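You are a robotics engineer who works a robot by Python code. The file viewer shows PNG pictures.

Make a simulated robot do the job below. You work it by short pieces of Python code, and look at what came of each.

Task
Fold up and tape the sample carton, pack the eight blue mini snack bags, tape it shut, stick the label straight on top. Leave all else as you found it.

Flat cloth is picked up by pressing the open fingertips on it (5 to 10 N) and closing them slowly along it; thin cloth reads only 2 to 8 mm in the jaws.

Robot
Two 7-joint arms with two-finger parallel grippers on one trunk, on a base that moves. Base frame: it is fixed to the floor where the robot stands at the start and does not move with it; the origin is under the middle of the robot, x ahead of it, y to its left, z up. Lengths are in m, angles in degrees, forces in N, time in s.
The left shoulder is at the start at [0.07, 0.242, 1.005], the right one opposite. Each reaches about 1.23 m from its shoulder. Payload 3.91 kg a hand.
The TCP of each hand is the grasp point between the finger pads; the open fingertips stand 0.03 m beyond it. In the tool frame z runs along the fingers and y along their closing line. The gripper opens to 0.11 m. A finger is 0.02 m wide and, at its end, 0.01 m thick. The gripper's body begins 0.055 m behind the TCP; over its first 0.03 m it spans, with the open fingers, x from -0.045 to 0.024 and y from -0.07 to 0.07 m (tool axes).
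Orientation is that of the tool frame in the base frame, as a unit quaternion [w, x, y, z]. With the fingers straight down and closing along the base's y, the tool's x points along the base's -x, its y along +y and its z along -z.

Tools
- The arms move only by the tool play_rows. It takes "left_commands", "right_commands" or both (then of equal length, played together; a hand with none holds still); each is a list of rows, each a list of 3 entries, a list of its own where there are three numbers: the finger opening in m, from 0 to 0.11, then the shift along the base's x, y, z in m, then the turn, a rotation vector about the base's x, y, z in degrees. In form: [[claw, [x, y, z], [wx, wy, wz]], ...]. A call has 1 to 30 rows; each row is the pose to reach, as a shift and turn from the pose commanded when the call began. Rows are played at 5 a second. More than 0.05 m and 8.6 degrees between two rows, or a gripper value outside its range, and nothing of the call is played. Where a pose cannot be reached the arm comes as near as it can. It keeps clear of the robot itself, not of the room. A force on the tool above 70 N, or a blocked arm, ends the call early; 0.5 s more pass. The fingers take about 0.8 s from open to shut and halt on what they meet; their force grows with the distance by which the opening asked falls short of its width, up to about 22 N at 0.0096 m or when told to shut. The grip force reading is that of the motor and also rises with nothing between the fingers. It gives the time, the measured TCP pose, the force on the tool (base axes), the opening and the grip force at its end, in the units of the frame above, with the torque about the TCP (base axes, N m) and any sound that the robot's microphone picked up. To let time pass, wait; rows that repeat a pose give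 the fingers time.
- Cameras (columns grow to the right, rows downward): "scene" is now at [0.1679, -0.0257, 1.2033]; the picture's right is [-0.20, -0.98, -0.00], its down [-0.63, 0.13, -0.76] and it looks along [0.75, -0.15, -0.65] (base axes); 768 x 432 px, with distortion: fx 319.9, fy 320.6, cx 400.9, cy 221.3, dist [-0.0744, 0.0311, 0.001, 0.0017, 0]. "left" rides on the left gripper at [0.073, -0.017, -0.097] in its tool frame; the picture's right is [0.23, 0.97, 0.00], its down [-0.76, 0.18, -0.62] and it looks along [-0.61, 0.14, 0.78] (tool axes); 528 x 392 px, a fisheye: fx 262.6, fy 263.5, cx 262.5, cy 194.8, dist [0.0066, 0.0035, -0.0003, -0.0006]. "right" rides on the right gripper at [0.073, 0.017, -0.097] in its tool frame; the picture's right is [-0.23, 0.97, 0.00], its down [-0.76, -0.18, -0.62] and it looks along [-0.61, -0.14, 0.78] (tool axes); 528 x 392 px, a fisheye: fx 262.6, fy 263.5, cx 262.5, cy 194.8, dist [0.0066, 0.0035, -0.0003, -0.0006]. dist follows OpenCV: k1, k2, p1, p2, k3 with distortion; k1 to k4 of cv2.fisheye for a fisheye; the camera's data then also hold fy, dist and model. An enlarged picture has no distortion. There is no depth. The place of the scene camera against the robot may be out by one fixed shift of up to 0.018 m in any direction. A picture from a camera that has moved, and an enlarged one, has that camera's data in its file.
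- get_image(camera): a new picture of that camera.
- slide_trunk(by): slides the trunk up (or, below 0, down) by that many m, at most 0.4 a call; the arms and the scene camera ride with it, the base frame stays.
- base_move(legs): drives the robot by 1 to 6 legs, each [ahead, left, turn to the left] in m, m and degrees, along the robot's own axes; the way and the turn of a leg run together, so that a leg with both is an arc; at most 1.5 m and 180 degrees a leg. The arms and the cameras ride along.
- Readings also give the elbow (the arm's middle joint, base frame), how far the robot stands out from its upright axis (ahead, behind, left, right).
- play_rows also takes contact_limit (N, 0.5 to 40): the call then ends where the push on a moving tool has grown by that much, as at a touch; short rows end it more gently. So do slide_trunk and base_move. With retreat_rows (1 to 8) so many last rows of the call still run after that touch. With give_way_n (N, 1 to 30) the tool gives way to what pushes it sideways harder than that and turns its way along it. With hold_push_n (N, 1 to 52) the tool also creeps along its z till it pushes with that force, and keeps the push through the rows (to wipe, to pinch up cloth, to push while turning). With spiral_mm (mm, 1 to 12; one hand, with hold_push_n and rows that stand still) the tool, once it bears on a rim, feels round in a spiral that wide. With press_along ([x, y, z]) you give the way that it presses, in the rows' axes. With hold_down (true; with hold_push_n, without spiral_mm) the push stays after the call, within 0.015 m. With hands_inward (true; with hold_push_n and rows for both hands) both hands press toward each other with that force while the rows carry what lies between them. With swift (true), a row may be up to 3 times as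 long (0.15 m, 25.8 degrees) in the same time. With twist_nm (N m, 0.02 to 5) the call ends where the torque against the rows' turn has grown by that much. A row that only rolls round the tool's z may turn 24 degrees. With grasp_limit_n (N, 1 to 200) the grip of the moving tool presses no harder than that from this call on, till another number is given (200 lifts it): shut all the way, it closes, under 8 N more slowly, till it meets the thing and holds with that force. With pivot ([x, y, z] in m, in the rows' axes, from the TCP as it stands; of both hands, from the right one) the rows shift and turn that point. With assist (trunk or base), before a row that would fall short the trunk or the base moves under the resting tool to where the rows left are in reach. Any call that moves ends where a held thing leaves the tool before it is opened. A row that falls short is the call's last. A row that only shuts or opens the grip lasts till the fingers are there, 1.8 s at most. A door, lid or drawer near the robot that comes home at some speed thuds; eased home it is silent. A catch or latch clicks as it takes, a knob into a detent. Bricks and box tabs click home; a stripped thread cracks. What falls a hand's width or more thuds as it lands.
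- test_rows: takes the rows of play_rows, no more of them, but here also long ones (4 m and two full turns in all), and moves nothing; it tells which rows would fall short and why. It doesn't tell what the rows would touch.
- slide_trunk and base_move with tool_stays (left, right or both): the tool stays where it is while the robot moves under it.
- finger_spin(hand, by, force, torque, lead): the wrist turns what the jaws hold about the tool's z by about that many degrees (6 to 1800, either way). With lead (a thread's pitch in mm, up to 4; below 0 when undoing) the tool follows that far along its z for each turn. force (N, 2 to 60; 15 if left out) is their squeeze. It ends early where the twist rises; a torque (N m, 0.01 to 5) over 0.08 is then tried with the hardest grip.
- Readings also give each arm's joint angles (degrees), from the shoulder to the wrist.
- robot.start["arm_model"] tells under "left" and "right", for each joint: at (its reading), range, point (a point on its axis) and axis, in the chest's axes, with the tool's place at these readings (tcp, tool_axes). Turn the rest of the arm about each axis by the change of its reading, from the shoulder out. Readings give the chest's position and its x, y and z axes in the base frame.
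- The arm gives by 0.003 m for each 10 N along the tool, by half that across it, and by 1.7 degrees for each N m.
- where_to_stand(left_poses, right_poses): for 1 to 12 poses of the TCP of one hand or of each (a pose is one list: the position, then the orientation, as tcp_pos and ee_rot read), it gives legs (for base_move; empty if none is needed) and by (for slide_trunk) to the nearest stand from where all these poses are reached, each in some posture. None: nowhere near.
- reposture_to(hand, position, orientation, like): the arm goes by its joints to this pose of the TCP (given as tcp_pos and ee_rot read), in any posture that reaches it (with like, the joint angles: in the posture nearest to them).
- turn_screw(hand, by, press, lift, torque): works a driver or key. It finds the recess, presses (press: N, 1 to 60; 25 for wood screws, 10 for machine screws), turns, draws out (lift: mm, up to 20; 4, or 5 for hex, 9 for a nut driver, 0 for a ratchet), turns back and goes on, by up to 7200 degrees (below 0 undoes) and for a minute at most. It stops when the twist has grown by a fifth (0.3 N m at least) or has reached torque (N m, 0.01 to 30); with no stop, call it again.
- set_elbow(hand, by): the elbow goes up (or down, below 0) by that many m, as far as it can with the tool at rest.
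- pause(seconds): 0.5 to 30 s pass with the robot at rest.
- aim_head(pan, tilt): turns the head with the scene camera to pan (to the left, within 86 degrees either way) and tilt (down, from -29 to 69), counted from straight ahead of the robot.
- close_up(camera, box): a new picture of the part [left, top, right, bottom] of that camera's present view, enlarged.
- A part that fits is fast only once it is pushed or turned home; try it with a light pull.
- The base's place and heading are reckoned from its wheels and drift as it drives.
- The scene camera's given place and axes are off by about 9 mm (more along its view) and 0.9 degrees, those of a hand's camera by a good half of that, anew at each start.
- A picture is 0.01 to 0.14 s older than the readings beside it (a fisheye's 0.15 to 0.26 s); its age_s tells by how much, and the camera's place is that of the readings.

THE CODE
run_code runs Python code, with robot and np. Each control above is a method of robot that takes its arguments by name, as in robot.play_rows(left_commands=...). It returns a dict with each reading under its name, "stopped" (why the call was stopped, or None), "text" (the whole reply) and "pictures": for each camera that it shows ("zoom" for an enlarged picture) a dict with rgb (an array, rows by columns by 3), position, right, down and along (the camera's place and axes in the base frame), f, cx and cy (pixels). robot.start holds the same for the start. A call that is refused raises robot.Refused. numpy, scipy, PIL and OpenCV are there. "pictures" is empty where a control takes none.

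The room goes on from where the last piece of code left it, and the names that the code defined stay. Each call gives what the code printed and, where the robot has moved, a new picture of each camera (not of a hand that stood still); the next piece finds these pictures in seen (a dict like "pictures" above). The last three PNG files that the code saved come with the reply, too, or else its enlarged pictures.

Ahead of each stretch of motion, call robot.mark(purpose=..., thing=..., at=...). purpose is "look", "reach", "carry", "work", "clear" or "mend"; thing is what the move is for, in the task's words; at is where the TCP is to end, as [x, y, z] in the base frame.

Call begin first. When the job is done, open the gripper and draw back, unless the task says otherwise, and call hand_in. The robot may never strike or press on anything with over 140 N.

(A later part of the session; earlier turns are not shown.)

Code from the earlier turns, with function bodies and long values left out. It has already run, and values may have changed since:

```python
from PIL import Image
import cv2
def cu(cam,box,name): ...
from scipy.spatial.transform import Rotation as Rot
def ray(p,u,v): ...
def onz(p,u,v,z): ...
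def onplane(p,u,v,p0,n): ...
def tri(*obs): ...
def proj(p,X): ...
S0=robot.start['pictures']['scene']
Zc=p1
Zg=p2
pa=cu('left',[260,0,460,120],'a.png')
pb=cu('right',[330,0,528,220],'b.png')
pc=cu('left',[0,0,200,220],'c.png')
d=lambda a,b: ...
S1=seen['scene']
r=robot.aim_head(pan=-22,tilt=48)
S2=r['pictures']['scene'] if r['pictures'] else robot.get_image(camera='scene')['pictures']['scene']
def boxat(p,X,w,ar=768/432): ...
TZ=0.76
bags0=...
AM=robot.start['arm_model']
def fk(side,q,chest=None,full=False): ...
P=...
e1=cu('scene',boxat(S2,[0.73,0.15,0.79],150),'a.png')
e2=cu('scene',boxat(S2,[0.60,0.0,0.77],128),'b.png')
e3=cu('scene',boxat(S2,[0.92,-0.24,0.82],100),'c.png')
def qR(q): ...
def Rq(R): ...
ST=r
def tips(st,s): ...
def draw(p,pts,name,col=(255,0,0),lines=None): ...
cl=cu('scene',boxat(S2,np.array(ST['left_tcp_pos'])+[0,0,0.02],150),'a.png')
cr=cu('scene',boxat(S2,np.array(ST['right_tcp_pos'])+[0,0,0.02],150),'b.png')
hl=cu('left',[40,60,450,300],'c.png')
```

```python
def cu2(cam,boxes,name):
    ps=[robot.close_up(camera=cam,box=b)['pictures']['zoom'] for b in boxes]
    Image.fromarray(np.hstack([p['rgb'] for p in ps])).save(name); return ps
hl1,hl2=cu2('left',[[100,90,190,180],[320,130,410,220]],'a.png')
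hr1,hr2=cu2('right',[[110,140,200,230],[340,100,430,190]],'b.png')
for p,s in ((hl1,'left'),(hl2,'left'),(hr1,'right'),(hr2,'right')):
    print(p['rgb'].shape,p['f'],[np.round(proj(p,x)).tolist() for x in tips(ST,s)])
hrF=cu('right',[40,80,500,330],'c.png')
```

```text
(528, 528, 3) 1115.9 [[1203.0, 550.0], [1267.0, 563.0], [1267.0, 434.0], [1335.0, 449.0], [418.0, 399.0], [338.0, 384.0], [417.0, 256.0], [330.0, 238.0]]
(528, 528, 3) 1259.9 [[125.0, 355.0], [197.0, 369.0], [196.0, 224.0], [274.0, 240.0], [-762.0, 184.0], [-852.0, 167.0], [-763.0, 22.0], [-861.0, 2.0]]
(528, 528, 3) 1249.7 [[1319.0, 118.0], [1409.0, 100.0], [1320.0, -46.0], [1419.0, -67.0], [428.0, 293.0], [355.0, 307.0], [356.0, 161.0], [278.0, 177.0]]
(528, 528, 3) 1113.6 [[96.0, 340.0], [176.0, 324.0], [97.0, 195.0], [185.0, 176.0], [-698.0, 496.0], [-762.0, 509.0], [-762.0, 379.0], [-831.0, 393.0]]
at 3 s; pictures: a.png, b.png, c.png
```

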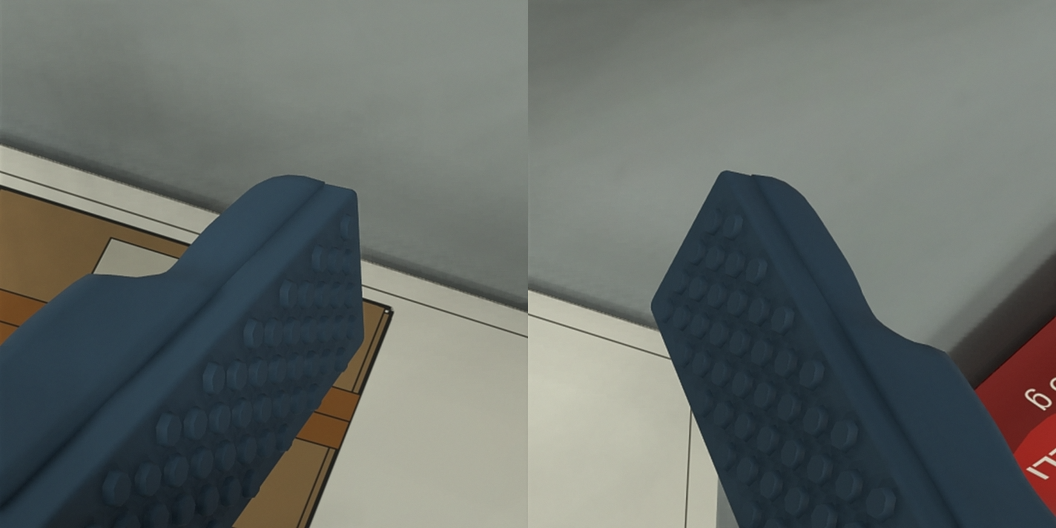

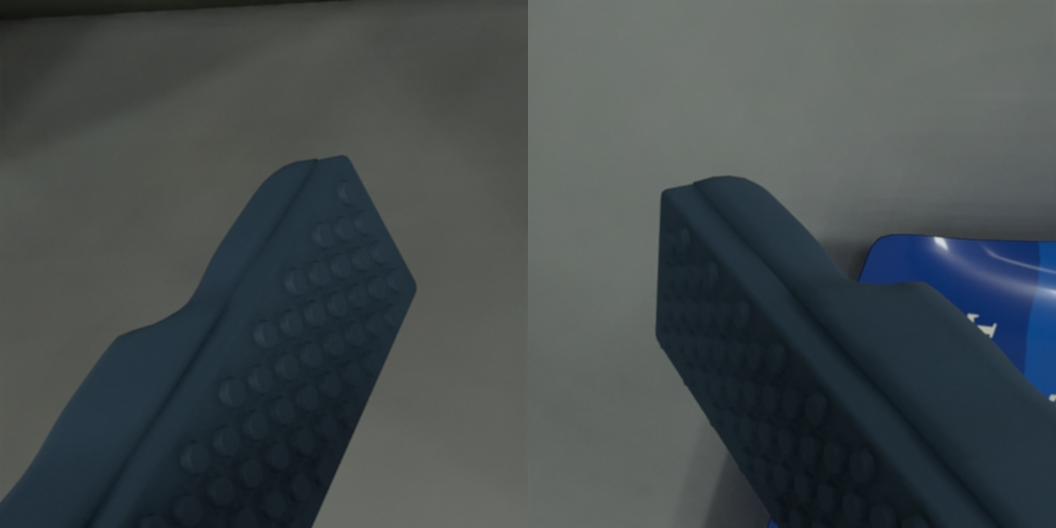

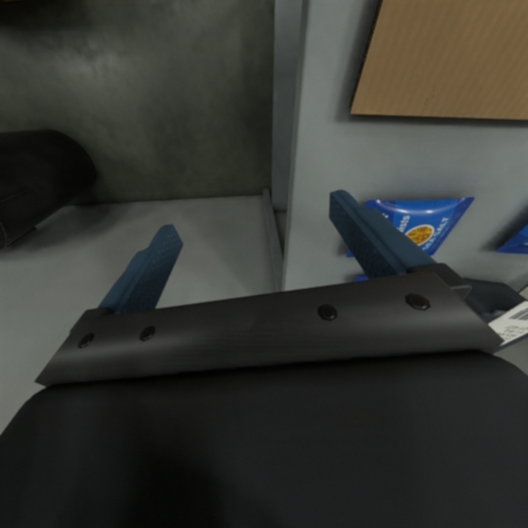

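```python
from scipy.optimize import least_squares
CAL={'scene':np.zeros(9),'left':np.zeros(6),'right':np.zeros(6)}
def corr(p,cam,c=None):
    c=CAL[cam] if c is None else c
    R=np.array([p['right'],p['down'],p['along']],float).T
    U,_,Vt=np.linalg.svd(R); R=U@Vt
    pos=np.array(p['position'],float)+R@c[:3]+(c[6:9] if len(c)>6 else 0)
    R2=R@Rot.from_rotvec(c[3:6]).as_matrix()
    q=dict(p); q.update(position=pos,right=R2[:,0],down=R2[:,1],along=R2[:,2],cam=cam,raw=p); return q
TOBS=[]  # cam,pic,u,v,pose(P,R,gap),feature
def pose(st,s): return (np.array(st[s+'_tcp_pos']),qR(st[s+'_ee_rot']),st[s+'_finger_gap'])
pl=pose(ST,'left'); pr=pose(ST,'right')
for cam,p,ps,L_ in [('left',hl1,pl,[('t',1,-1,358,190),('t',-1,-1,365,343)]),('left',hl2,pl,[('t',1,1,194,168),('t',-1,1,122,306)]),
  ('right',hr1,pr,[('t',1,-1,347,153),('t',-1,-1,418,288)]),('right',hr2,pr,[('t',1,1,133,191),('t',-1,1,127,339)]),
  ('left',hl,pl,[('b',2,-1,82,329),('b',1,-1,190,345),('b',1,1,409,375),('b',2,1,484,385)]),
  ('right',hrF,pr,[('b',2,-1,86,340),('b',1,-1,148,333),('b',1,1,327,312),('b',2,1,417,302)]),
  ('scene',cl,pl,[('b',2,1,208,147),('b',1,1,279,139),('b',1,-1,445,120),('b',2,-1,510,112),('t',1,1,334,410),('t',1,-1,646,360)]),
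  ('scene',cr,pr,[('b',2,1,371,169),('b',1,1,411,162),('b',1,-1,506,146),('b',2,-1,544,139),('t',1,1,271,379),('t',1,-1,461,339),('t',-1,-1,435,322)])]:
    for k,a,b,u,v in L_: TOBS.append((cam,p,u,v,ps,(k,a,b)))
POBS=[('FL','left',pc,371,287),('FL','scene',Zc,109,72),('FR','right',pb,157,333),('FR','scene',Zc,536,75),
('cFR','right',pb,228,75),('cFR','scene',Zc,569,137),('cFL','left',pc,393,92),('cFL','scene',Zc,95,131),('cFL','scene',e2,390,92),
('sl','left',pc,35,92),('sl','scene',Zc,283,71),('sr','right',pb,518,344),('sr','scene',Zc,288,70),('sr','left',pc,24,90),
('rol','left',pc,499,168),('rol','scene',Zg,435,193),('rol','scene',e1,601,183),('hub','left',pa,215,293),('hub','scene',Zg,101,112),('hub','scene',e1,314,150),
('lab1','left',pc,30,382),('lab1','scene',e3,551,213),('lab2','left',pc,155,431),('lab2','scene',e3,324,214),('lab3','left',pc,171,507),('lab3','scene',e3,356,70),
('card','left',pc,263,390),('card','scene',S0,394.5,169),('card','right',pb,428,490),
('NR','scene',Zc,691,352),('NL','scene',Zc,41,331)]
ZOBS=[('scene',S0,651,320),('scene',S0,505,134)]
def feat(f,g,gp):
    k,a,b=f
    if k=='t': return np.array([a*gp[0],b*(g/2+gp[1]),gp[2]])
    return np.array([gp[3],b*(gp[4] if a==1 else gp[5]),gp[6]])
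GP0=np.array([0.01,0.0005,0.03,0.024,0.033,0.057,-0.062]); GPs=np.array([.0007,.0007,.0007,.002,.01,.01,.01])
KOBS=[]
def angres(p,u,v,X):
    o,d=ray(p,u,v); w=X-o; dist=np.linalg.norm(w); e=np.cross(d,w/dist); return e*dist,dist
def bundle(extra=None,verbose=True):
    names=sorted(set(o[0] for o in POBS))
    X0=[]
    for n in names:
        ob=[(corr(p,c),u,v) for m,c,p,u,v in POBS if m==n]
        X0.append(tri(*ob)[0] if len(set(c for m,c,p,u,v in POBS if m==n))>1 else onz(*ob[0],0.77))
    x0=np.r_[CAL['scene'],CAL['left'],CAL['right'],GP0,np.ravel(X0)]
    def res(x):
        C={'scene':x[:9],'left':x[9:15],'right':x[15:21]}; gp=x[21:28]; X=dict(zip(names,x[28:].reshape(-1,3))); r=[]
        r+=list(C['scene']/np.r_[.005,.005,.008,[.009]*3,[.008]*3])
        for s in('left','right'): r+=list(C[s]/np.r_[.003,.003,.005,[.006]*3])
        r+=list((gp-GP0)/GPs)
        for cam,p,u,v,(P,R,g),f in TOBS:
            e,d=angres(corr(p,cam,C[cam]),u,v,P+R@feat(f,g,gp)); r+=list(e/(0.0003+0.001*d))
        for n,cam,p,u,v in POBS:
            e,d=angres(corr(p,cam,C[cam]),u,v,X[n]); r+=list(e/(0.0004+0.0012*d))
        for cam,p,u,v,Xk,sg in KOBS:
            e,d=angres(corr(p,cam,C[cam]),u,v,np.array(Xk)); r+=list(e/sg)
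        if extra: r+=list(extra(X))
        return np.array(r)
    s=least_squares(res,x0,x_scale=0.01,loss='soft_l1'); x=s.x
    CAL.update(scene=x[:9],left=x[9:15],right=x[15:21])
    X=dict(zip(names,x[28:].reshape(-1,3)))
    if verbose:
        print('cost',s.cost,len(s.fun)); print(CAL); print('gp',x[21:28])
        for n in names: print(n,X[n])
    return X,x[21:28]
def ex(X):
    a=X['FR']-X['FL']; b=X['NR']-X['NL']
    return [(X['FL'][2]-X['NL'][2])/.001,(X['FR'][2]-X['NR'][2])/.001,(X['FL'][2]-X['cFL'][2])/.0015,(X['FR'][2]-X['cFR'][2])/.0015,(X['FL'][2]-X['FR'][2])/.005,
      (np.linalg.norm(a)-np.linalg.norm(b))/.001,(X['sl'][2]-X['sr'][2])/.001]
XB,GP=bundle(ex)
```

```text
cost 14.115271391377686 215
{'scene': array([-0.0045, -0.0024, -0.0049,  0.002 ,  0.0015,  0.0004, -0.0028,  0.0065,  0.0037]), 'left': array([ 0.0043,  0.0047,  0.0062, -0.0074, -0.0052, -0.0012]), 'right': array([-0.0007,  0.0001,  0.0044,  0.0012, -0.0021, -0.0111])}
gp [ 0.0098  0.0008  0.03    0.0231  0.0252  0.0459 -0.0645]
FL [ 0.7754 -0.0217  0.766 ]
FR [ 0.6618 -0.4826  0.7729]
NL [0.4581 0.0562 0.766 ]
NR [ 0.3401 -0.4036  0.7729]
cFL [0.6755 0.0015 0.7667]
cFR [ 0.5632 -0.4593  0.7725]
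card [ 0.8946 -0.1505  0.7642]
hub [0.7623 0.1817 0.8185]
lab1 [ 0.8998 -0.28    0.8328]
lab2 [ 0.9282 -0.2085  0.8318]
lab3 [ 1.0378 -0.2527  0.8331]
rol [0.7019 0.0775 0.8156]
sl [ 0.7272 -0.2123  0.7739]
sr [ 0.7282 -0.2179  0.7743]
at 3 s; pictures: none, as the robot has not moved
```

```python
s0=corr(S0,'scene'); s2=corr(S2,'scene'); s1=corr(S1,'scene')
TZ=0.759
tb=[onz(s0,u,v,TZ) for u,v in [(651,320),(0,350),(300,336),(505,134),(155,139)]]
print(np.array(tb))
print(onz(corr(Zc,'scene'),748,324,TZ),onz(corr(Zc,'scene'),0,356,TZ))
d=tb[1]-tb[0]; print('table yaw',np.degrees(np.arctan2(d[1],d[0]))-90)
d=XB['FL']-XB['FR']; print('carton yaw',np.degrees(np.arctan2(d[1],d[0]))-90, np.linalg.norm(d)); d=XB['FL']-XB['NL']; print(np.degrees(np.arctan2(d[1],d[0])),np.linalg.norm(d))
for n,(u,v) in bags0.items(): print(n,onz(s0,u,v,TZ+0.02))
zc=corr(Zc,'scene')
for n,(u,v,z) in dict(cFL=(92,131,.767),cNL=(64,228,.767),cFR=(571,137,.773),cNR=(634,243,.773),sF=(289,130,.774),sN=(297,231,.774)).items(): P[n]=0 if False else None if False else None if False else None; break
CP={n:onz(zc,u,v,z) for n,(u,v,z) in dict(cFL=(92,131,.767),cNL=(64,228,.767),cFR=(571,137,.773),cNR=(634,243,.773),sF=(289,130,.774),sN=(297,231,.774)).items()}
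print(CP)
for a,b in [('cFL','cNL'),('cFR','cNR'),('sF','sN'),('cFL','sF'),('cNL','sN'),('sF','cFR'),('sN','cNR')]: print(a,b,np.linalg.norm(CP[a]-CP[b]))
```

```text
[[ 0.3572 -0.4758  0.759 ]
 [ 0.5181  0.5377  0.759 ]
 [ 0.4497  0.0867  0.759 ]
 [ 1.0511 -0.5496  0.759 ]
 [ 1.2736  0.5947  0.759 ]]
[ 0.3569 -0.4763  0.759 ] [0.4479 0.0872 0.759 ]
table yaw -9.024799029380375
carton yaw -13.841399668846037 0.4747485926746345
-13.787660516370948 0.32673408867853165
b1 [1.1149 0.4287 0.779 ]
r1 [1.071  0.3266 0.779 ]
r2 [0.9299 0.3906 0.779 ]
b2 [0.7581 0.4622 0.779 ]
b3 [0.6226 0.424  0.779 ]
b4 [0.6004 0.5463 0.779 ]
b5 [0.5624 0.1547 0.779 ]
b6 [ 0.8118 -0.2062  0.779 ]
b7 [ 0.9321 -0.4112  0.779 ]
b8 [ 0.7967 -0.398   0.779 ]
Traceback (most recent call last):
  File "code12", line 11, in <module>
    for n,(u,v,z) in dict(cFL=(92,131,.767),cNL=(64,228,.767),cFR=(571,137,.773),cNR=(634,243,.773),sF=(289,130,.774),sN=(297,231,.774)).items(): P[n]=0 if False else None if False else None if False else None; break
                                                                                                                                                  ~^^^
IndexError: only integers, slices (`:`), ellipsis (`...`), numpy.newaxis (`None`) and integer or boolean arrays are valid indices
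at 3 s; pictures: none, as the robot has not moved
```

```python
CP={n:onz(zc,u,v,z) for n,(u,v,z) in dict(cFL=(92,131,.767),cNL=(64,228,.767),cFR=(571,137,.773),cNR=(634,243,.773),sF=(289,130,.774),sN=(297,231,.774)).items()}
print(CP)
for a,b in [('cFL','cNL'),('cFR','cNR'),('sF','sN'),('cFL','sF'),('cNL','sN'),('sF','cFR'),('sN','cNR')]: print(a,b,np.linalg.norm(CP[a]-CP[b]))
def unit(v): v=np.array(v,float); return v/np.linalg.norm(v)
def RV(v): return Rot.from_rotvec(np.radians(np.array(v,float))).as_matrix()
def Rz(a): return RV([0,0,a])
def frame(z,x=None,y=None):
    z=unit(z)
    if x is not None:
        x=unit(np.array(x,float)-z*(np.array(x,float)@z)); y=np.cross(z,x)
    else:
        y=unit(np.array(y,float)-z*(np.array(y,float)@z)); x=np.cross(y,z)
    return np.array([x,y,z]).T
LIM=np.array(AM['left']['range'])
def chest(bx,by,hd,dz):
    R=Rz(hd)@np.array([[1,0,-.0095],[0,1,.0029],[.0095,-.0029,1]]).T
    return np.array([bx,by,0])+Rz(hd)@np.array([.0063,-.0005,1.0042+dz]),R
def ik(side,P,R,ch,q0,qref=None,it=60):
    c,Rc=ch; Pl=Rc.T@(np.array(P)-c); Rl=Rc.T@R; q=np.array(q0,float)
    mid=LIM.mean(1); half=(LIM[:,1]-LIM[:,0])/2
    for i in range(it):
        p,T,pts,ax=fk(side,q,full=True)
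        e=np.r_[Pl-p,0.3*Rot.from_matrix(Rl@T.T).as_rotvec()]
        J=np.vstack([np.cross(ax,p-pts).T,0.3*ax.T])
        Ji=J.T@np.linalg.inv(J@J.T+1e-4*np.eye(6))
        x=(q-mid)/half; g=-(np.sign(x)*np.abs(x)**5)*0.15
        dq=Ji@e+(np.eye(7)-np.linalg.pinv(J)@J)@g*(1 if i<it-8 else 0)
        n=np.abs(dq).max(); dq*=min(1,0.25/max(n,1e-9))
        q=np.clip(q+np.degrees(dq),LIM[:,0],LIM[:,1])
    p,T,pts,ax=fk(side,q,full=True)
    return q,np.linalg.norm(Pl-p),np.degrees(np.linalg.norm(Rot.from_matrix(Rl@T.T).as_rotvec())),c+Rc@pts[3]
def chk(side,poses,ch,q0=None,lab=None,it=30):
    q=np.array(AM[side]['at'] if q0 is None else q0)
    for i,(P,R) in enumerate(poses):
        q,ep,er,el=ik(side,P,R,ch,q,it=it)
        print(side,lab[i] if lab else i,np.round(q),'err %.3f %.1f'%(ep,er),'elbow',np.round(el,2))
    return q
# table frame
TY=-9.0; TO=np.array([0.357,-0.476,0]); RT=Rz(TY)
def T(u,v,z): return TO+RT@np.array([u,v,z])
def toT(X): return RT.T@(np.array(X)-TO)
for n,X in list(XB.items())+list(CP.items()): print(n,toT(X))
for n,(u,v) in bags0.items(): print(n,toT(onz(s0,u,v,TZ+0.02)))
print('robot',toT([0,0,0]),[toT(x) for x in tb])
print('card',toT(onz(s0,237,177,TZ)),toT(onz(s0,394,170,TZ)),'disp',toT(onz(s0,408,156,TZ)),toT(onz(s0,449,159,TZ)))
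```

```text
{'cFL': array([0.6765, 0.0031, 0.767 ]), 'cNL': array([0.5546, 0.0355, 0.767 ]), 'cFR': array([ 0.5635, -0.4592,  0.773 ]), 'cNR': array([ 0.4352, -0.4305,  0.773 ]), 'sF': array([ 0.6296, -0.1895,  0.774 ]), 'sN': array([ 0.5046, -0.1586,  0.774 ])}
cFL cNL 0.12615767853007592
cFR cNR 0.13146599998599373
sF sN 0.12883049035706973
cFL sF 0.19833486883455004
cNL sN 0.20054747954351632
sF cFR 0.2777286404215695
sN cNR 0.28059445140083594
FL [0.3422 0.5142 0.766 ]
FR [0.3021 0.0412 0.7729]
NL [0.0166 0.5415 0.766 ]
NR [-0.028   0.0689  0.7729]
cFL [0.2398 0.5215 0.7667]
cFR [0.2011 0.0488 0.7725]
card [0.4801 0.4056 0.7642]
hub [0.2974 0.713  0.8185]
lab1 [0.5054 0.2785 0.8328]
lab2 [0.5224 0.3536 0.8318]
lab3 [0.6375 0.327  0.8331]
rol [0.2541 0.6006 0.8156]
sl [0.3244 0.3184 0.7739]
sr [0.3263 0.313  0.7743]
cFL [0.2407 0.5232 0.767 ]
cNL [0.1152 0.5361 0.767 ]
cFR [0.2014 0.0489 0.773 ]
cNR [0.0702 0.0572 0.773 ]
sF [0.2245 0.3256 0.774 ]
sN [0.0961 0.3366 0.774 ]
b1 [0.607  1.0122 0.779 ]
r1 [0.5797 0.9045 0.779 ]
r2 [0.4302 0.9455 0.779 ]
b2 [0.2494 0.9894 0.779 ]
b3 [0.1216 0.9304 0.779 ]
b4 [0.0804 1.0478 0.779 ]
b5 [0.1042 0.6551 0.779 ]
b6 [0.407  0.3377 0.779 ]
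b7 [0.5579 0.154  0.779 ]
b8 [0.4221 0.1458 0.779 ]
robot [-0.4271  0.4143  0.    ] [array([0.0001, 0.0003, 0.759 ]), array([0.0006, 1.0264, 0.759 ]), array([0.0036, 0.5703, 0.759 ]), array([0.697 , 0.0358, 0.759 ]), array([0.7378, 1.2009, 0.759 ])]
card [0.4772 0.8308 0.759 ] [0.4865 0.4074 0.759 ] disp [0.562  0.3644 0.759 ] [0.5391 0.2485 0.759 ]
at 3 s; pictures: none, as the robot has not moved
```

```python
UP=np.array([0,0,1.]); U=RT[:,0]; V=RT[:,1]
def gunframe(t,psi):
    s,c=np.sin(np.radians(psi)),np.cos(np.radians(psi)); h=c*UP+s*t; b=s*UP-c*t; return np.array([h,b,np.cross(h,b)]).T
def gun_tcp(O,G,gam,sx,hg=0.197):
    h,b,a=G.T; z=np.cos(np.radians(gam))*a+np.sin(np.radians(gam))*h
    return O+hg*h-0.004*a, frame(z,x=sx*h)
def tape_poses(c,phi,top,gam,sx):
    t=RT@np.array([-np.sin(np.radians(phi)),np.cos(np.radians(phi)),0]); out=[]
    for s,z,psi in [(-.155,-.05,-75),(-.155,0,-60),(-.15,.01,-30),(-.13,.014,10),(0,.014,10),(.13,.014,10),(.15,.01,50),(.155,-.05,85)]:
        out.append(gun_tcp(c+t*s+UP*(top+z),gunframe(t,psi),gam,sx))
    return out
hG=Rz(-9)@np.array([0,1.,0]); G0=np.array([hG,np.cross(-UP,hG),-UP]).T
for (bu,bv,dz,phi,gam,sx) in [(-.6,.45,.2,90,25,1),(-.6,.45,.2,90,25,-1),(-.6,.45,.2,60,25,1),(-.6,.45,.2,60,25,-1)]:
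    b=T(bu,bv,0); ch=chest(b[0],b[1],TY,dz); print('----',bu,bv,dz,phi,gam,sx)
    pk=gun_tcp(np.array([0.702,0.0775,TZ+.03]),G0,gam,sx)
    q=chk('right',[pk],ch,q0=[60,50,-40,60,60,-80,90*sx],lab=['pick'],it=80)
    ps=tape_poses(T(.17,.30,0),phi,TZ+.228,gam,sx)
    q=chk('right',ps[3::-1],ch,q0=[50,60,-30,90,0,-30,0],it=60)
    chk('right',ps,ch,q0=q)
```

```text
---- -0.6 0.45 0.2 90 25 1
right pick [ 61.  -9. -65.  52.  64. -73. 142.] err 0.000 0.0 elbow [ 0.35 -0.14  0.96]
right 0 [ 44.  18. -12.  84. -47.  71. -71.] err 0.000 0.0 elbow [ 0.22 -0.4   0.86]
right 1 [ 56.  20. -26.  64. -42.  59. -45.] err 0.000 0.0 elbow [ 0.27 -0.43  0.95]
right 2 [ 62.  20. -38.  49. -39.  55. -24.] err 0.000 0.0 elbow [ 0.3  -0.42  0.99]
right 3 [ 63.  19. -44.  40. -37.  56. -17.] err 0.000 0.0 elbow [ 0.31 -0.41  0.99]
right 0 [ 63.  19. -45.  40. -36.  56. -18.] err 0.000 0.0 elbow [ 0.31 -0.41  0.99]
right 1 [ 63.  22. -42.  49. -34.  54. -26.] err 0.000 0.0 elbow [ 0.3  -0.43  1.  ]
right 2 [ 58.  24. -33.  64. -33.  56. -49.] err 0.000 0.0 elbow [ 0.27 -0.45  0.97]
right 3 [ 48.  26. -24.  84. -34.  64. -79.] err 0.000 0.0 elbow [ 0.21 -0.47  0.9 ]
right 4 [ 37.  33. -21. 105. -33.  55. -76.] err 0.000 0.0 elbow [ 0.12 -0.51  0.86]
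right 5 [ 26.  39. -16. 122. -33.  47. -73.] err 0.000 0.0 elbow [ 0.03 -0.55  0.84]
right 6 [  11.   33.   -6.  132.  -41.   68. -105.] err 0.000 0.0 elbow [-0.06 -0.49  0.77]
right 7 [  -3.   28.   -5.  130.  -55.   90. -146.] err 0.000 0.0 elbow [-0.16 -0.44  0.73]
---- -0.6 0.45 0.2 90 25 -1
right pick [ 66.  -8. -75.  52.  75. -68. -36.] err 0.000 0.0 elbow [ 0.36 -0.16  1.  ]
right 0 [ 83.  46. -90.  84.  27.  62.  59.] err 0.000 0.0 elbow [ 0.2  -0.61  1.16]
right 1 [ 81.  36. -86.  64.  24.  54. 100.] err 0.000 0.0 elbow [ 0.27 -0.54  1.14]
right 2 [ 82.  29. -94.  49.  24.  52. 129.] err 0.000 0.0 elbow [ 0.31 -0.49  1.13]
right 3 [ 79.  24. -98.  40.  24.  54. 141.] err 0.000 0.0 elbow [ 0.33 -0.45  1.1 ]
right 0 [ 79.  24. -98.  40.  24.  54. 141.] err 0.000 0.0 elbow [ 0.33 -0.45  1.1 ]
right 1 [ 82.  29. -93.  49.  24.  52. 129.] err 0.000 0.0 elbow [ 0.31 -0.49  1.13]
right 2 [ 79.  36. -82.  64.  20.  54. 102.] err 0.000 0.0 elbow [ 0.27 -0.54  1.12]
right 3 [ 71.  45. -70.  84.  12.  59.  69.] err 0.000 0.0 elbow [ 0.19 -0.6   1.08]
right 4 [ 65.  55. -66. 105.  14.  50.  65.] err 0.000 0.0 elbow [ 0.11 -0.65  1.07]
right 5 [ 57.  64. -62. 122.  18.  43.  59.] err 0.000 0.0 elbow [ 0.02 -0.69  1.07]
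right 6 [ 46.  69. -58. 132.   1.  52.  27.] err 0.000 0.0 elbow [-0.04 -0.7   1.06]
right 7 [ 34.  68. -62. 130. -23.  57.  -5.] err 0.000 0.0 elbow [-0.07 -0.69  1.02]
---- -0.6 0.45 0.2 60 25 1
right pick [ 61.  -9. -65.  52.  64. -73. 142.] err 0.000 0.0 elbow [ 0.35 -0.14  0.96]
right 0 [ 35.  19.  -5. 100. -68.  47. -65.] err 0.000 0.0 elbow [ 0.15 -0.41  0.81]
right 1 [ 42.  26. -13.  85. -65.  34. -33.] err 0.000 0.0 elbow [ 0.18 -0.47  0.87]
right 2 [ 46.  31. -23.  75. -62.  26.  -7.] err 0.000 0.0 elbow [ 0.18 -0.5   0.9 ]
right 3 [ 45.  31. -28.  69. -58.  25.   0.] err 0.000 0.0 elbow [ 0.17 -0.5   0.89]
right 0 [ 45.  31. -28.  69. -58.  25.  -0.] err 0.000 0.0 elbow [ 0.17 -0.5   0.9 ]
right 1 [ 47.  32. -26.  75. -59.  25.  -9.] err 0.000 0.0 elbow [ 0.18 -0.51  0.91]
right 2 [ 43.  28. -16.  85. -60.  31. -36.] err 0.000 0.0 elbow [ 0.17 -0.49  0.88]
right 3 [ 35.  25. -10. 100. -62.  42. -69.] err 0.000 0.0 elbow [ 0.14 -0.45  0.82]
right 4 [ 29.  30. -16. 117. -69.  29. -60.] err 0.000 0.0 elbow [ 0.08 -0.48  0.81]
right 5 [ 30.  40. -30. 132. -89.  10. -37.] err 0.000 0.0 elbow [ 0.05 -0.55  0.85]
right 6 [ 21.  36. -32. 139. -85.  25. -86.] err 0.000 0.0 elbow [ 0.01 -0.51  0.8 ]
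right 7 [   9.   36.  -36.  135.  -86.   36. -134.] err 0.000 0.0 elbow [-0.08 -0.5   0.77]
---- -0.6 0.45 0.2 60 25 -1
right pick [ 66.  -8. -75.  52.  75. -68. -36.] err 0.000 0.0 elbow [ 0.36 -0.16  1.  ]
right 0 [ 73.  56. -77. 100.  41.  32.  33.] err 0.000 0.0 elbow [ 0.11 -0.66  1.12]
right 1 [ 73.  51. -76.  85.  47.  26.  68.] err 0.000 0.0 elbow [ 0.15 -0.64  1.11]
right 2 [ 74.  48. -82.  75.  49.  22.  95.] err 0.000 0.0 elbow [ 0.18 -0.62  1.11]
right 3 [ 72.  45. -87.  69.  49.  23. 108.] err 0.000 0.0 elbow [ 0.19 -0.6   1.08]
right 0 [ 72.  45. -86.  69.  49.  23. 108.] err 0.000 0.0 elbow [ 0.19 -0.6   1.08]
right 1 [ 73.  48. -80.  75.  47.  21.  97.] err 0.000 0.0 elbow [ 0.18 -0.62  1.1 ]
right 2 [ 69.  51. -70.  85.  39.  24.  73.] err 0.000 0.0 elbow [ 0.15 -0.63  1.08]
right 3 [ 62.  54. -62. 100.  25.  28.  45.] err 0.000 0.0 elbow [ 0.11 -0.65  1.06]
right 4 [ 51.  54. -52. 117.  31.  15.  34.] err 0.000 0.0 elbow [ 0.07 -0.65  1.01]
right 5 [ 38.  48. -41. 132.  33.   1.  24.] err 0.000 0.0 elbow [ 0.05 -0.61  0.92]
right 6 [ 45.  53. -60. 139.  11.   3.   4.] err 0.000 0.0 elbow [ 0.06 -0.63  0.97]
right 7 [ 47.  53. -80. 135. -14.   6. -17.] err 0.000 0.0 elbow [ 0.06 -0.63  0.97]
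at 3 s; pictures: none, as the robot has not moved
```

```python
from scipy.spatial.transform import Slerp
CMD={}
def sync(st,sides=('left','right'),gap=False):
    for s in sides:
        P,R,g=pose(st,s); CMD[s]=[P,R,CMD[s][2] if s in CMD and not gap else min(0.11,round(g,3))]
def show(st,full=False):
    for s in('left','right'):
        P,R,g=pose(st,s)
        print(s[0].upper(),'P',P,'T',toT(P),'z',np.round(R[:,2],2),'x',np.round(R[:,0],2),'gap %.4f'%g,'gf',st[s+'_gripper_force'],'F',st[s+'_wrist_force'],'M',st[s+'_wrist_torque'],'q',np.round(st[s+'_joint angles']).astype(int).tolist(),'el',np.round(st[s+'_elbow'],2))
    print('t',st['t'],'stopped',st['stopped'],'base',st['robot x, y, heading'],'chest',st['chest position'])
    known=('t:','left_','right_','trunk travel','robot x','stands out','chest ','head pan')
    for l in st['text'].split('\n'):
        if full or not l.startswith(known): print('  >',l)
def ang(Ra,Rb): return np.degrees(np.linalg.norm(Rot.from_matrix(Rb@Ra.T).as_rotvec()))
def plan(L=None,R=None,step=0.04,astep=7.5,blend=0.0,ease=True):
    W={}
    for s,w in(('left',L),('right',R)):
        if w is None: continue
        cur=CMD[s]; lst=[cur]
        for p in w:
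            p=list(p)+[None]*(3-len(p)); cur=[np.array(p[0],float) if p[0] is not None else cur[0],p[1] if p[1] is not None else cur[1],p[2] if p[2] is not None else cur[2]]; lst.append(cur)
        W[s]=lst
    n=len(next(iter(W.values())))
    assert all(len(w)==n for w in W.values())
    steps=np.broadcast_to(step,(n-1,))
    dur=[max(max(np.linalg.norm(w[i+1][0]-w[i][0])/steps[i],ang(w[i][1],w[i+1][1])/astep,abs(w[i+1][2]-w[i][2])/0.03,1e-3) for w in W.values()) for i in range(n-1)]
    tk=np.r_[0,np.cumsum(dur)]; Tt=tk[-1]
    N=max(1,int(np.ceil(Tt+(1 if ease and Tt>1.5 else 0)-1e-6)))
    if ease and N>=3:
        w=np.ones(N); w[0]=w[-1]=0.5; ts=np.cumsum(w)/w.sum()*Tt
    else: ts=np.arange(1,N+1)/N*Tt
    out={}
    for s,w in W.items():
        Ps=np.array([p[0] for p in w]); sl=Slerp(tk,Rot.from_matrix([p[1] for p in w])); gs=[p[2] for p in w]; rows=[]
        for t in ts:
            t=min(t,Tt); b=min(blend,t,Tt-t); tt=np.clip(t+np.linspace(-b,b,9),0,Tt)
            P=np.array([np.interp(tt,tk,Ps[:,k]).mean() for k in range(3)])
            rows.append([P,sl(tt).mean().as_matrix(),float(np.interp(t,tk,gs))])
        out[s]=rows
    return out
def torows(s,rows):
    P0,R0,_=CMD[s]
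    return [[float(np.clip(g,0,0.11)),[float(x) for x in P-P0],[float(x) for x in np.degrees(Rot.from_matrix(R@R0.T).as_rotvec())]] for P,R,g in rows]
def play(pl,quiet=False,**kw):
    global ST
    n=len(next(iter(pl.values()))); nc=int(np.ceil(n/30)); cut=np.linspace(0,n,nc+1).round().astype(int)
    for a,b in zip(cut[:-1],cut[1:]):
        ST=robot.play_rows(**{s+'_commands':torows(s,r[a:b]) for s,r in pl.items()},**kw)
        for s,r in pl.items(): CMD[s]=list(r[b-1])
        bad=ST['stopped'] or any(np.linalg.norm(pose(ST,s)[0]-CMD[s][0])>0.015 for s in pl)
        if bad or 'hold_push_n' in kw or 'give_way_n' in kw:
            sync(ST,tuple(pl))
            if bad: print('** call ended off its aim or stopped'); break
    if not quiet: show(ST)
    return ST
def test(pl):
    n=len(next(iter(pl.values()))); idx=np.unique(np.linspace(0,n-1,min(n,30)).round().astype(int))
    r=robot.test_rows(**{s+'_commands':torows(s,[r[i] for i in idx]) for s,r in pl.items()}); print(n,'rows;',r['text'])
def go(L=None,R=None,step=0.04,astep=7.5,blend=0.0,ease=True,**kw): return play(plan(L,R,step,astep,blend,ease),**kw)
def mark(p,t,at): robot.mark(purpose=p,thing=t,at=[float(round(x,4)) for x in at])
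def pic(cam): return corr(robot.get_image(camera=cam)['pictures'][cam],cam)
def zoom(cam,X,w,name=None,p=None):
    p=p or pic(cam); H,Wd=p['rgb'].shape[:2]; b=boxat(p,X,w,768/432 if cam=='scene' else 1.0)
    dx=max(0,-b[0])-max(0,b[2]-Wd); dy=max(0,-b[1])-max(0,b[3]-H); b=[b[0]+dx,b[1]+dy,b[2]+dx,b[3]+dy]
    z=corr(robot.close_up(camera=cam,box=b)['pictures']['zoom'],cam)
    if name: Image.fromarray(z['rgb']).save(name)
    return z
b=T(-.6,.43,0); dlt=Rz(4.5)@(b-np.array([0.0025,-0.0034,0])); print(b,dlt)
mark('reach','sample carton',[0.66,0.015,0.946])
ST=robot.base_move(legs=[[float(dlt[0]),float(dlt[1]),-8.9]]); show(ST)
ST=robot.slide_trunk(by=0.2,tool_stays='both'); show(ST)
ST=robot.aim_head(pan=-5,tilt=42); sync(ST,gap=True)
```

```text
[-0.1683  0.0426  0.    ] [-0.1739  0.0324  0.    ]
L P [0.7179 0.0405 0.9464] T [0.2757 0.5666 0.9464] z [-0.  0. -1.] x [-0.99  0.11  0.  ] gap 0.1099 gf 0.1 F [0.3, -0.1, 0.3] M [-0.02, -0.03, -0.01] q [79, 28, -59, 92, 80, -116, 59] el [0.49 0.44 0.93]
R P [ 0.5108 -0.6258  0.8905] T [ 0.1753 -0.1239  0.8905] z [ 0.  0. -1.] x [-0.99  0.11  0.  ] gap 0.1101 gf 0.0 F [0.5, 1.7, -0.1] M [0.0, -0.03, -0.02] q [49, 67, -28, 102, 79, -115, 24] el [ 0.06 -0.73  0.88]
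t 8.6 stopped stopped in leg 1: the robot was blocked (the scanner: something stands in an arm's way); the commanded pose is now the measured one base [-0.1194, 0.031, -6.2] chest [-0.111, 0.0274, 1.0056]
  > stops so far: 1
  > stopped in leg 1: the robot was blocked (the scanner: something stands in an arm's way); the commanded pose is now the measured one
L P [0.7181 0.04   0.9464] T [0.2759 0.5661 0.9464] z [-0.  0. -1.] x [-0.99  0.11  0.  ] gap 0.1099 gf 0.1 F [-0.3, 0.4, 0.3] M [-0.04, -0.01, -0.04] q [68, 31, -65, 94, 71, -103, 56] el [0.45 0.46 1.04]
R P [ 0.5115 -0.6262  0.8907] T [ 0.1761 -0.1242  0.8907] z [ 0.  0. -1.] x [-0.99  0.11  0.  ] gap 0.1101 gf 0.0 F [0.9, 0.3, -0.5] M [0.02, -0.01, 0.01] q [33, 68, -31, 102, 72, -97, 22] el [ 0.01 -0.72  1.04]
t 12.0 stopped None base [-0.1194, 0.031, -6.2] chest [-0.109, 0.0251, 1.2037]
  > stops so far: 1
at 13 s; pictures: scene, right, left
```

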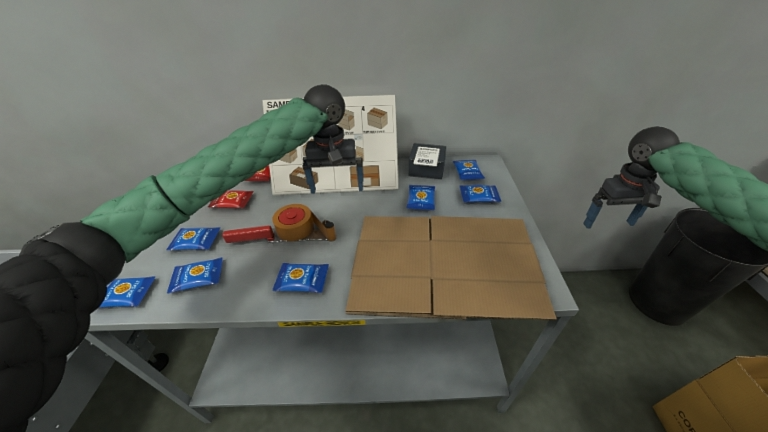

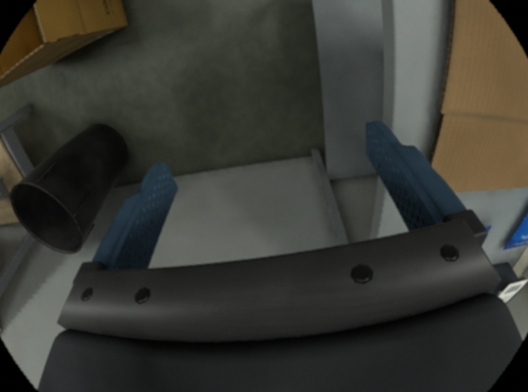

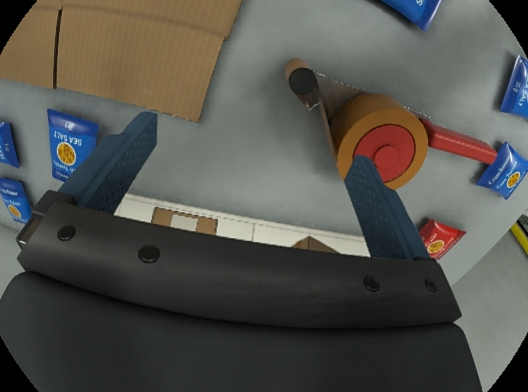

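```python
S3=seen['scene']; L3=seen['left']; R3=seen['right']
zg3=zoom('left',[0.72,0.10,0.79],110,'g3.png')
zc3=zoom('scene',[0.55,-0.21,0.77],260,'zc3.png')
mark('look','room beside the arms',CMD['right'][0])
robot.aim_head(pan=-84,tilt=45); SR=pic('scene'); Image.fromarray(SR['rgb']).save('a.png')
robot.aim_head(pan=84,tilt=45); SL=pic('scene'); Image.fromarray(SL['rgb']).save('b.png')
ST=robot.aim_head(pan=-5,tilt=42)
Image.fromarray(zg3['rgb']).save('c.png')
```

```text
at 20 s; pictures: scene, a.png, b.png, c.png
```

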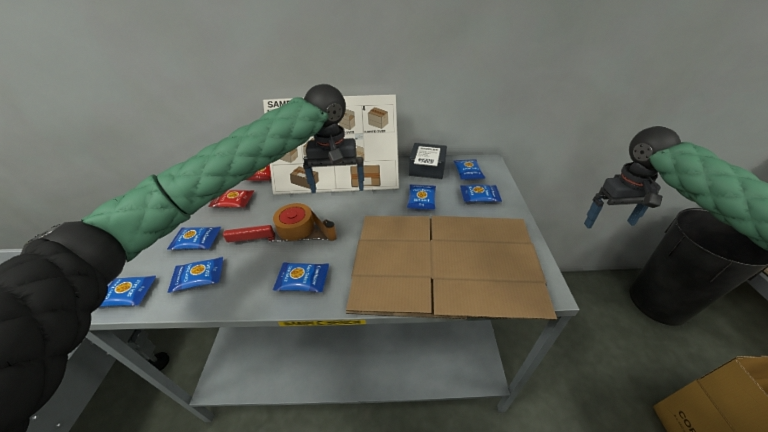

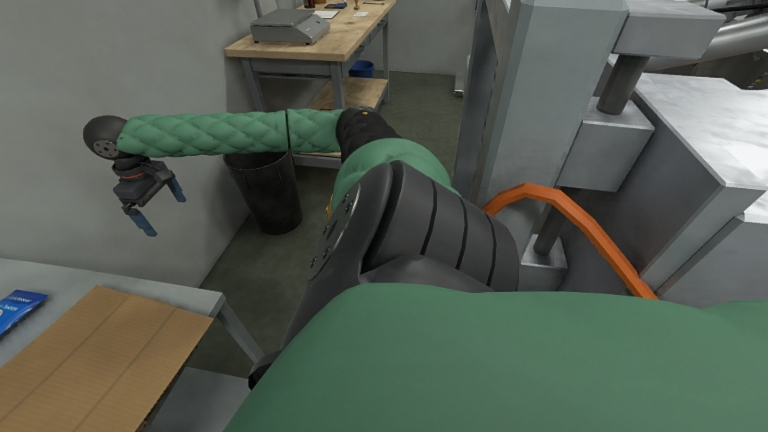

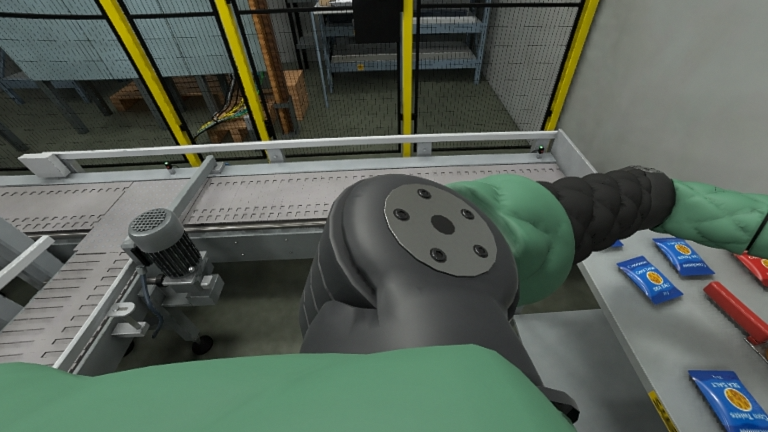

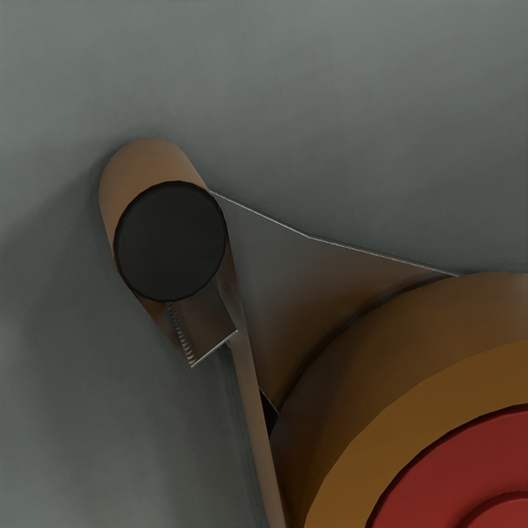

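```python
im=Image.fromarray(SR['rgb']).crop((400,0,768,320)).resize((1104,960),Image.LANCZOS); im.save('a.png')
print(SR['position'])
for n,(u,v) in dict(a=(452,190),a2=(476,0),b=(487,200),b2=(512,0),c=(556,180),c2=(618,10),d=(520,263),d2=(566,268),e=(640,272),e2=(722,185),h=(490,210),h2=(527,187),h3=(655,296)).items():
    o,d=ray(SR,u,v); print(n,'bearing',round(np.degrees(np.arctan2(d[1],d[0])),1),'floor',onz(SR,u,v,0),'z1',onz(SR,u,v,1.0))
```

```text
[-0.0565 -0.075   1.4022]
a bearing -102.4 floor [-0.4315 -1.7756  0.    ] z1 [-0.1641 -0.5627  1.    ]
a2 bearing -101.7 floor [-1.7934 -8.4581  0.    ] z1 [-0.5547 -2.4795  1.    ]
b bearing -110.5 floor [-0.6545 -1.6736  0.    ] z1 [-0.2281 -0.5335  1.    ]
b2 bearing -106.9 floor [-2.6344 -8.5611  0.    ] z1 [-0.7959 -2.5091  1.    ]
c bearing -122.3 floor [-1.2093 -1.8993  0.    ] z1 [-0.3872 -0.5982  1.    ]
c2 bearing -121.0 floor [-4.7047 -7.8011  0.    ] z1 [-1.3898 -2.2911  1.    ]
d bearing -122.4 floor [-0.7365 -1.1479  0.    ] z1 [-0.2516 -0.3827  1.    ]
d2 bearing -131.9 floor [-0.9865 -1.1119  0.    ] z1 [-0.3233 -0.3724  1.    ]
e bearing -143.2 floor [-1.3997 -1.0814  0.    ] z1 [-0.4418 -0.3636  1.    ]
e2 bearing -143.4 floor [-2.4638 -1.8632  0.    ] z1 [-0.747  -0.5879  1.    ]
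h bearing -111.7 floor [-0.6548 -1.576   0.    ] z1 [-0.2281 -0.5055  1.    ]
h2 bearing -117.7 floor [-0.9684 -1.815   0.    ] z1 [-0.3181 -0.5741  1.    ]
h3 bearing -147.5 floor [-1.3981 -0.9289  0.    ] z1 [-0.4413 -0.3199  1.    ]
at 20 s; pictures: a.png
```

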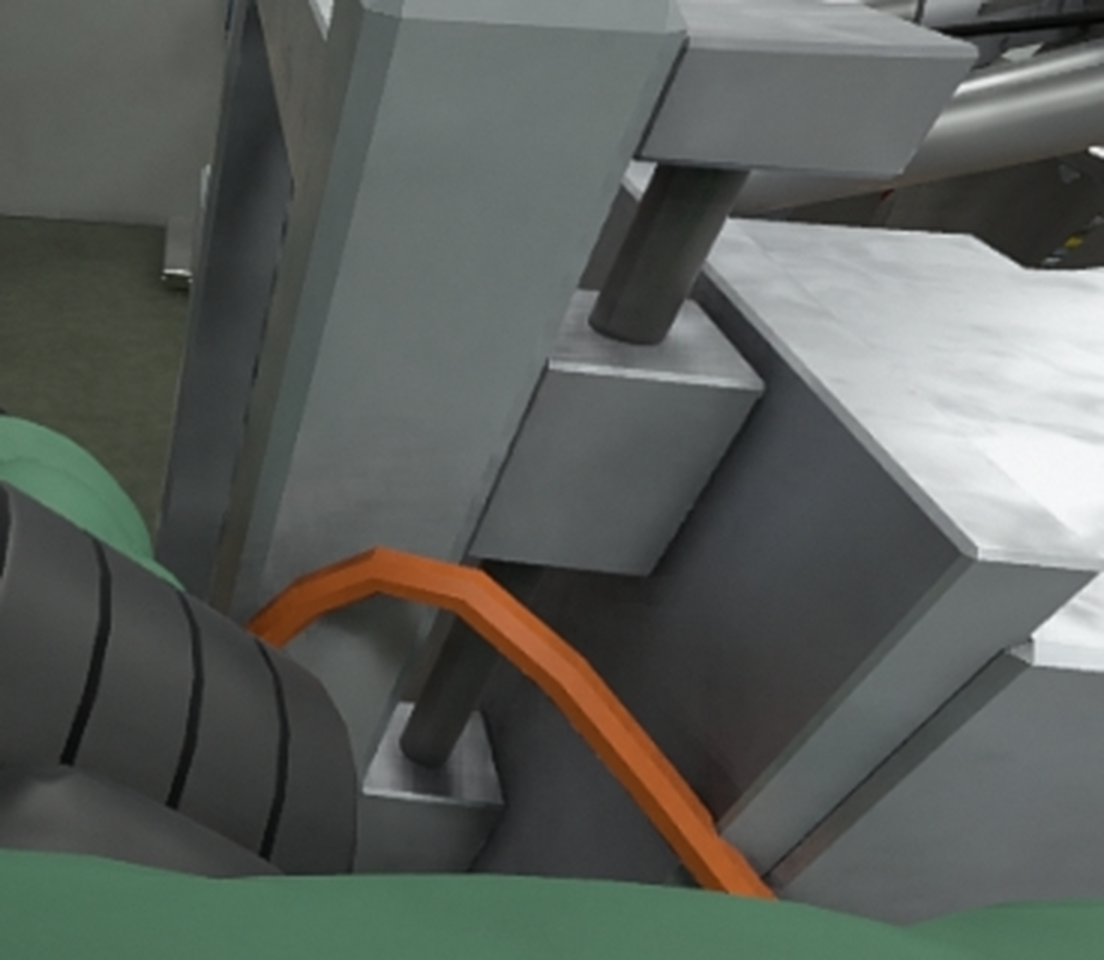

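```python
cpts=[XB[k] for k in('FL','FR','NL','NR','cFL','cFR','sl')]+[CP['cNL'],CP['cNR']]
zs=zoom('scene',[0.55,-0.21,0.77],240); draw(zs,cpts+tb,'a.png')
zl=zoom('left',[0.70,-0.04,0.77],200); draw(zl,cpts+[XB['rol']],'b.png')
zr=zoom('right',[0.58,-0.47,0.77],200); draw(zr,cpts,'c.png')
for z_ in(zs,zl,zr): print([np.round(proj(z_,x)).tolist() for x in cpts])
```

```text
[[125.0, 74.0], [626.0, 83.0], [67.0, 373.0], [739.0, 399.0], [112.0, 150.0], [655.0, 161.0], [330.0, 74.0], [85.0, 263.0], [702.0, 284.0]]
[[369.0, 390.0], [-834.0, -10.0], [690.0, -1018.0], [11727.0, 13137.0], [409.0, 204.0], [-1358.0, -558.0], [-7.0, 267.0], [516.0, -216.0], [-4376.0, -3672.0]]
[[660.0, 450.0], [203.0, 483.0], [3581.0, -1151.0], [615.0, -457.0], [867.0, 337.0], [240.0, 396.0], [468.0, 466.0], [1490.0, 2.0], [342.0, 151.0]]
at 20 s; pictures: a.png, b.png, c.png
```

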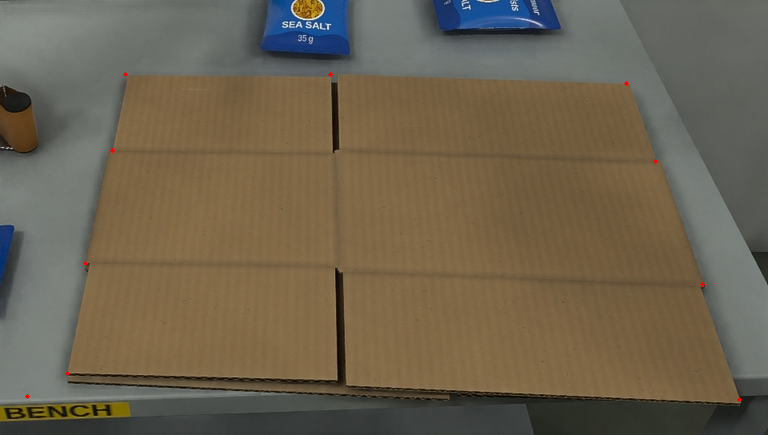

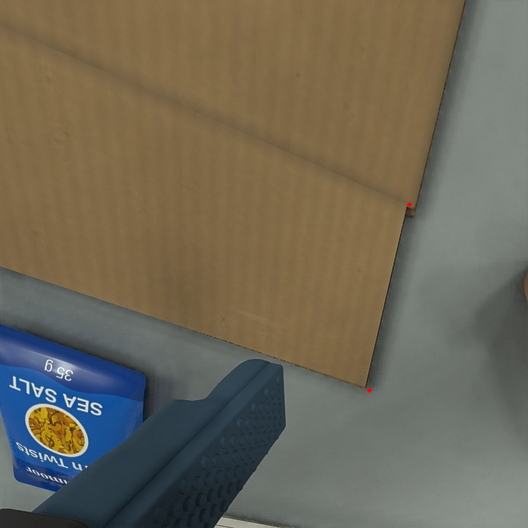

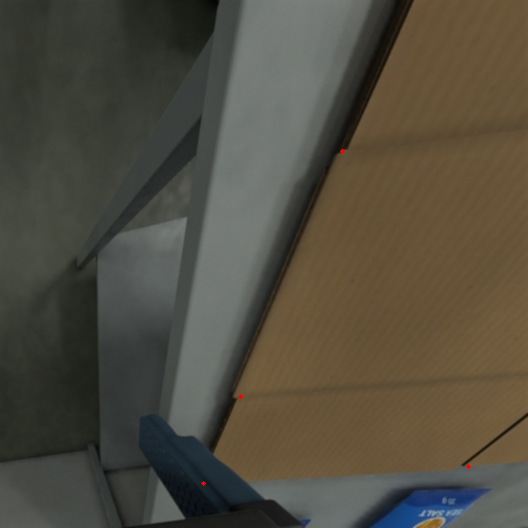

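```python
RC=Rz(-13.8); e1v=RC[:,0]; e2v=RC[:,1]
A0=np.array([0.6155,0.0200,0]); C0=np.array([0.4990,-0.4465,0])
RLa=frame(-UP,x=e2v); RRa=frame(-UP,x=-e1v)
PL=A0+e2v*0.017-e1v*0.003+UP*(TZ+0.03); PR=C0-e2v*0.019+UP*(TZ+0.03)
pl_=plan(L=[(PL+UP*0.06,RLa,0.06),(PL+UP*0.009,)],R=[(PR+UP*0.06,RRa,0.0),(PR+UP*0.011,)],blend=1.0,step=[0.04,0.025])
test(pl_)
```

```text
17 rows; every row is in reach
at 20 s; pictures: scene
```

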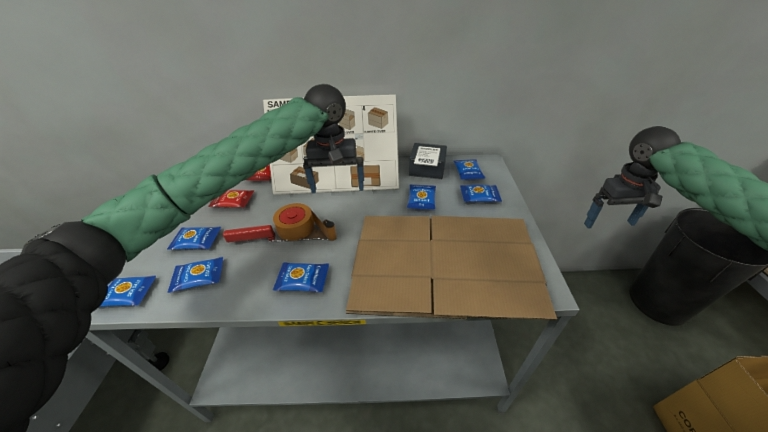

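```python
mark('reach','sample carton',PL)
play(pl_)
za=zoom('left',A0+UP*0.765,200,'a.png'); zb=zoom('right',C0+UP*0.77,160,'b.png')
```

```text
L P [0.6167 0.0364 0.7986] T [0.1763 0.5467 0.7986] z [-0. -0. -1.] x [ 0.24  0.97 -0.  ] gap 0.0602 gf 0.0 F [-0.3, 0.0, -0.2] M [0.0, -0.04, -0.01] q [63, 36, -79, 104, 68, -90, -32] el [0.42 0.5  1.  ]
R P [ 0.4926 -0.4639  0.8038] T [0.132  0.0332 0.8038] z [ 0.  0. -1.] x [-0.97  0.24  0.  ] gap 0.0001 gf 17.6 F [0.3, 0.4, 1.0] M [0.0, 0.0, 0.01] q [29, 59, -36, 112, 64, -96, 44] el [ 0.04 -0.69  0.96]
t 24.9 stopped None base [-0.1195, 0.031, -6.2] chest [-0.1093, 0.0263, 1.2052]
  > left joints allow a turn about the tool's z of: [140.0, -220.0]
  > right joints allow a turn about the tool's z of: [140.0, -220.0]
  > stops so far: 1
at 25 s; pictures: scene, right, left, a.png, b.png
```

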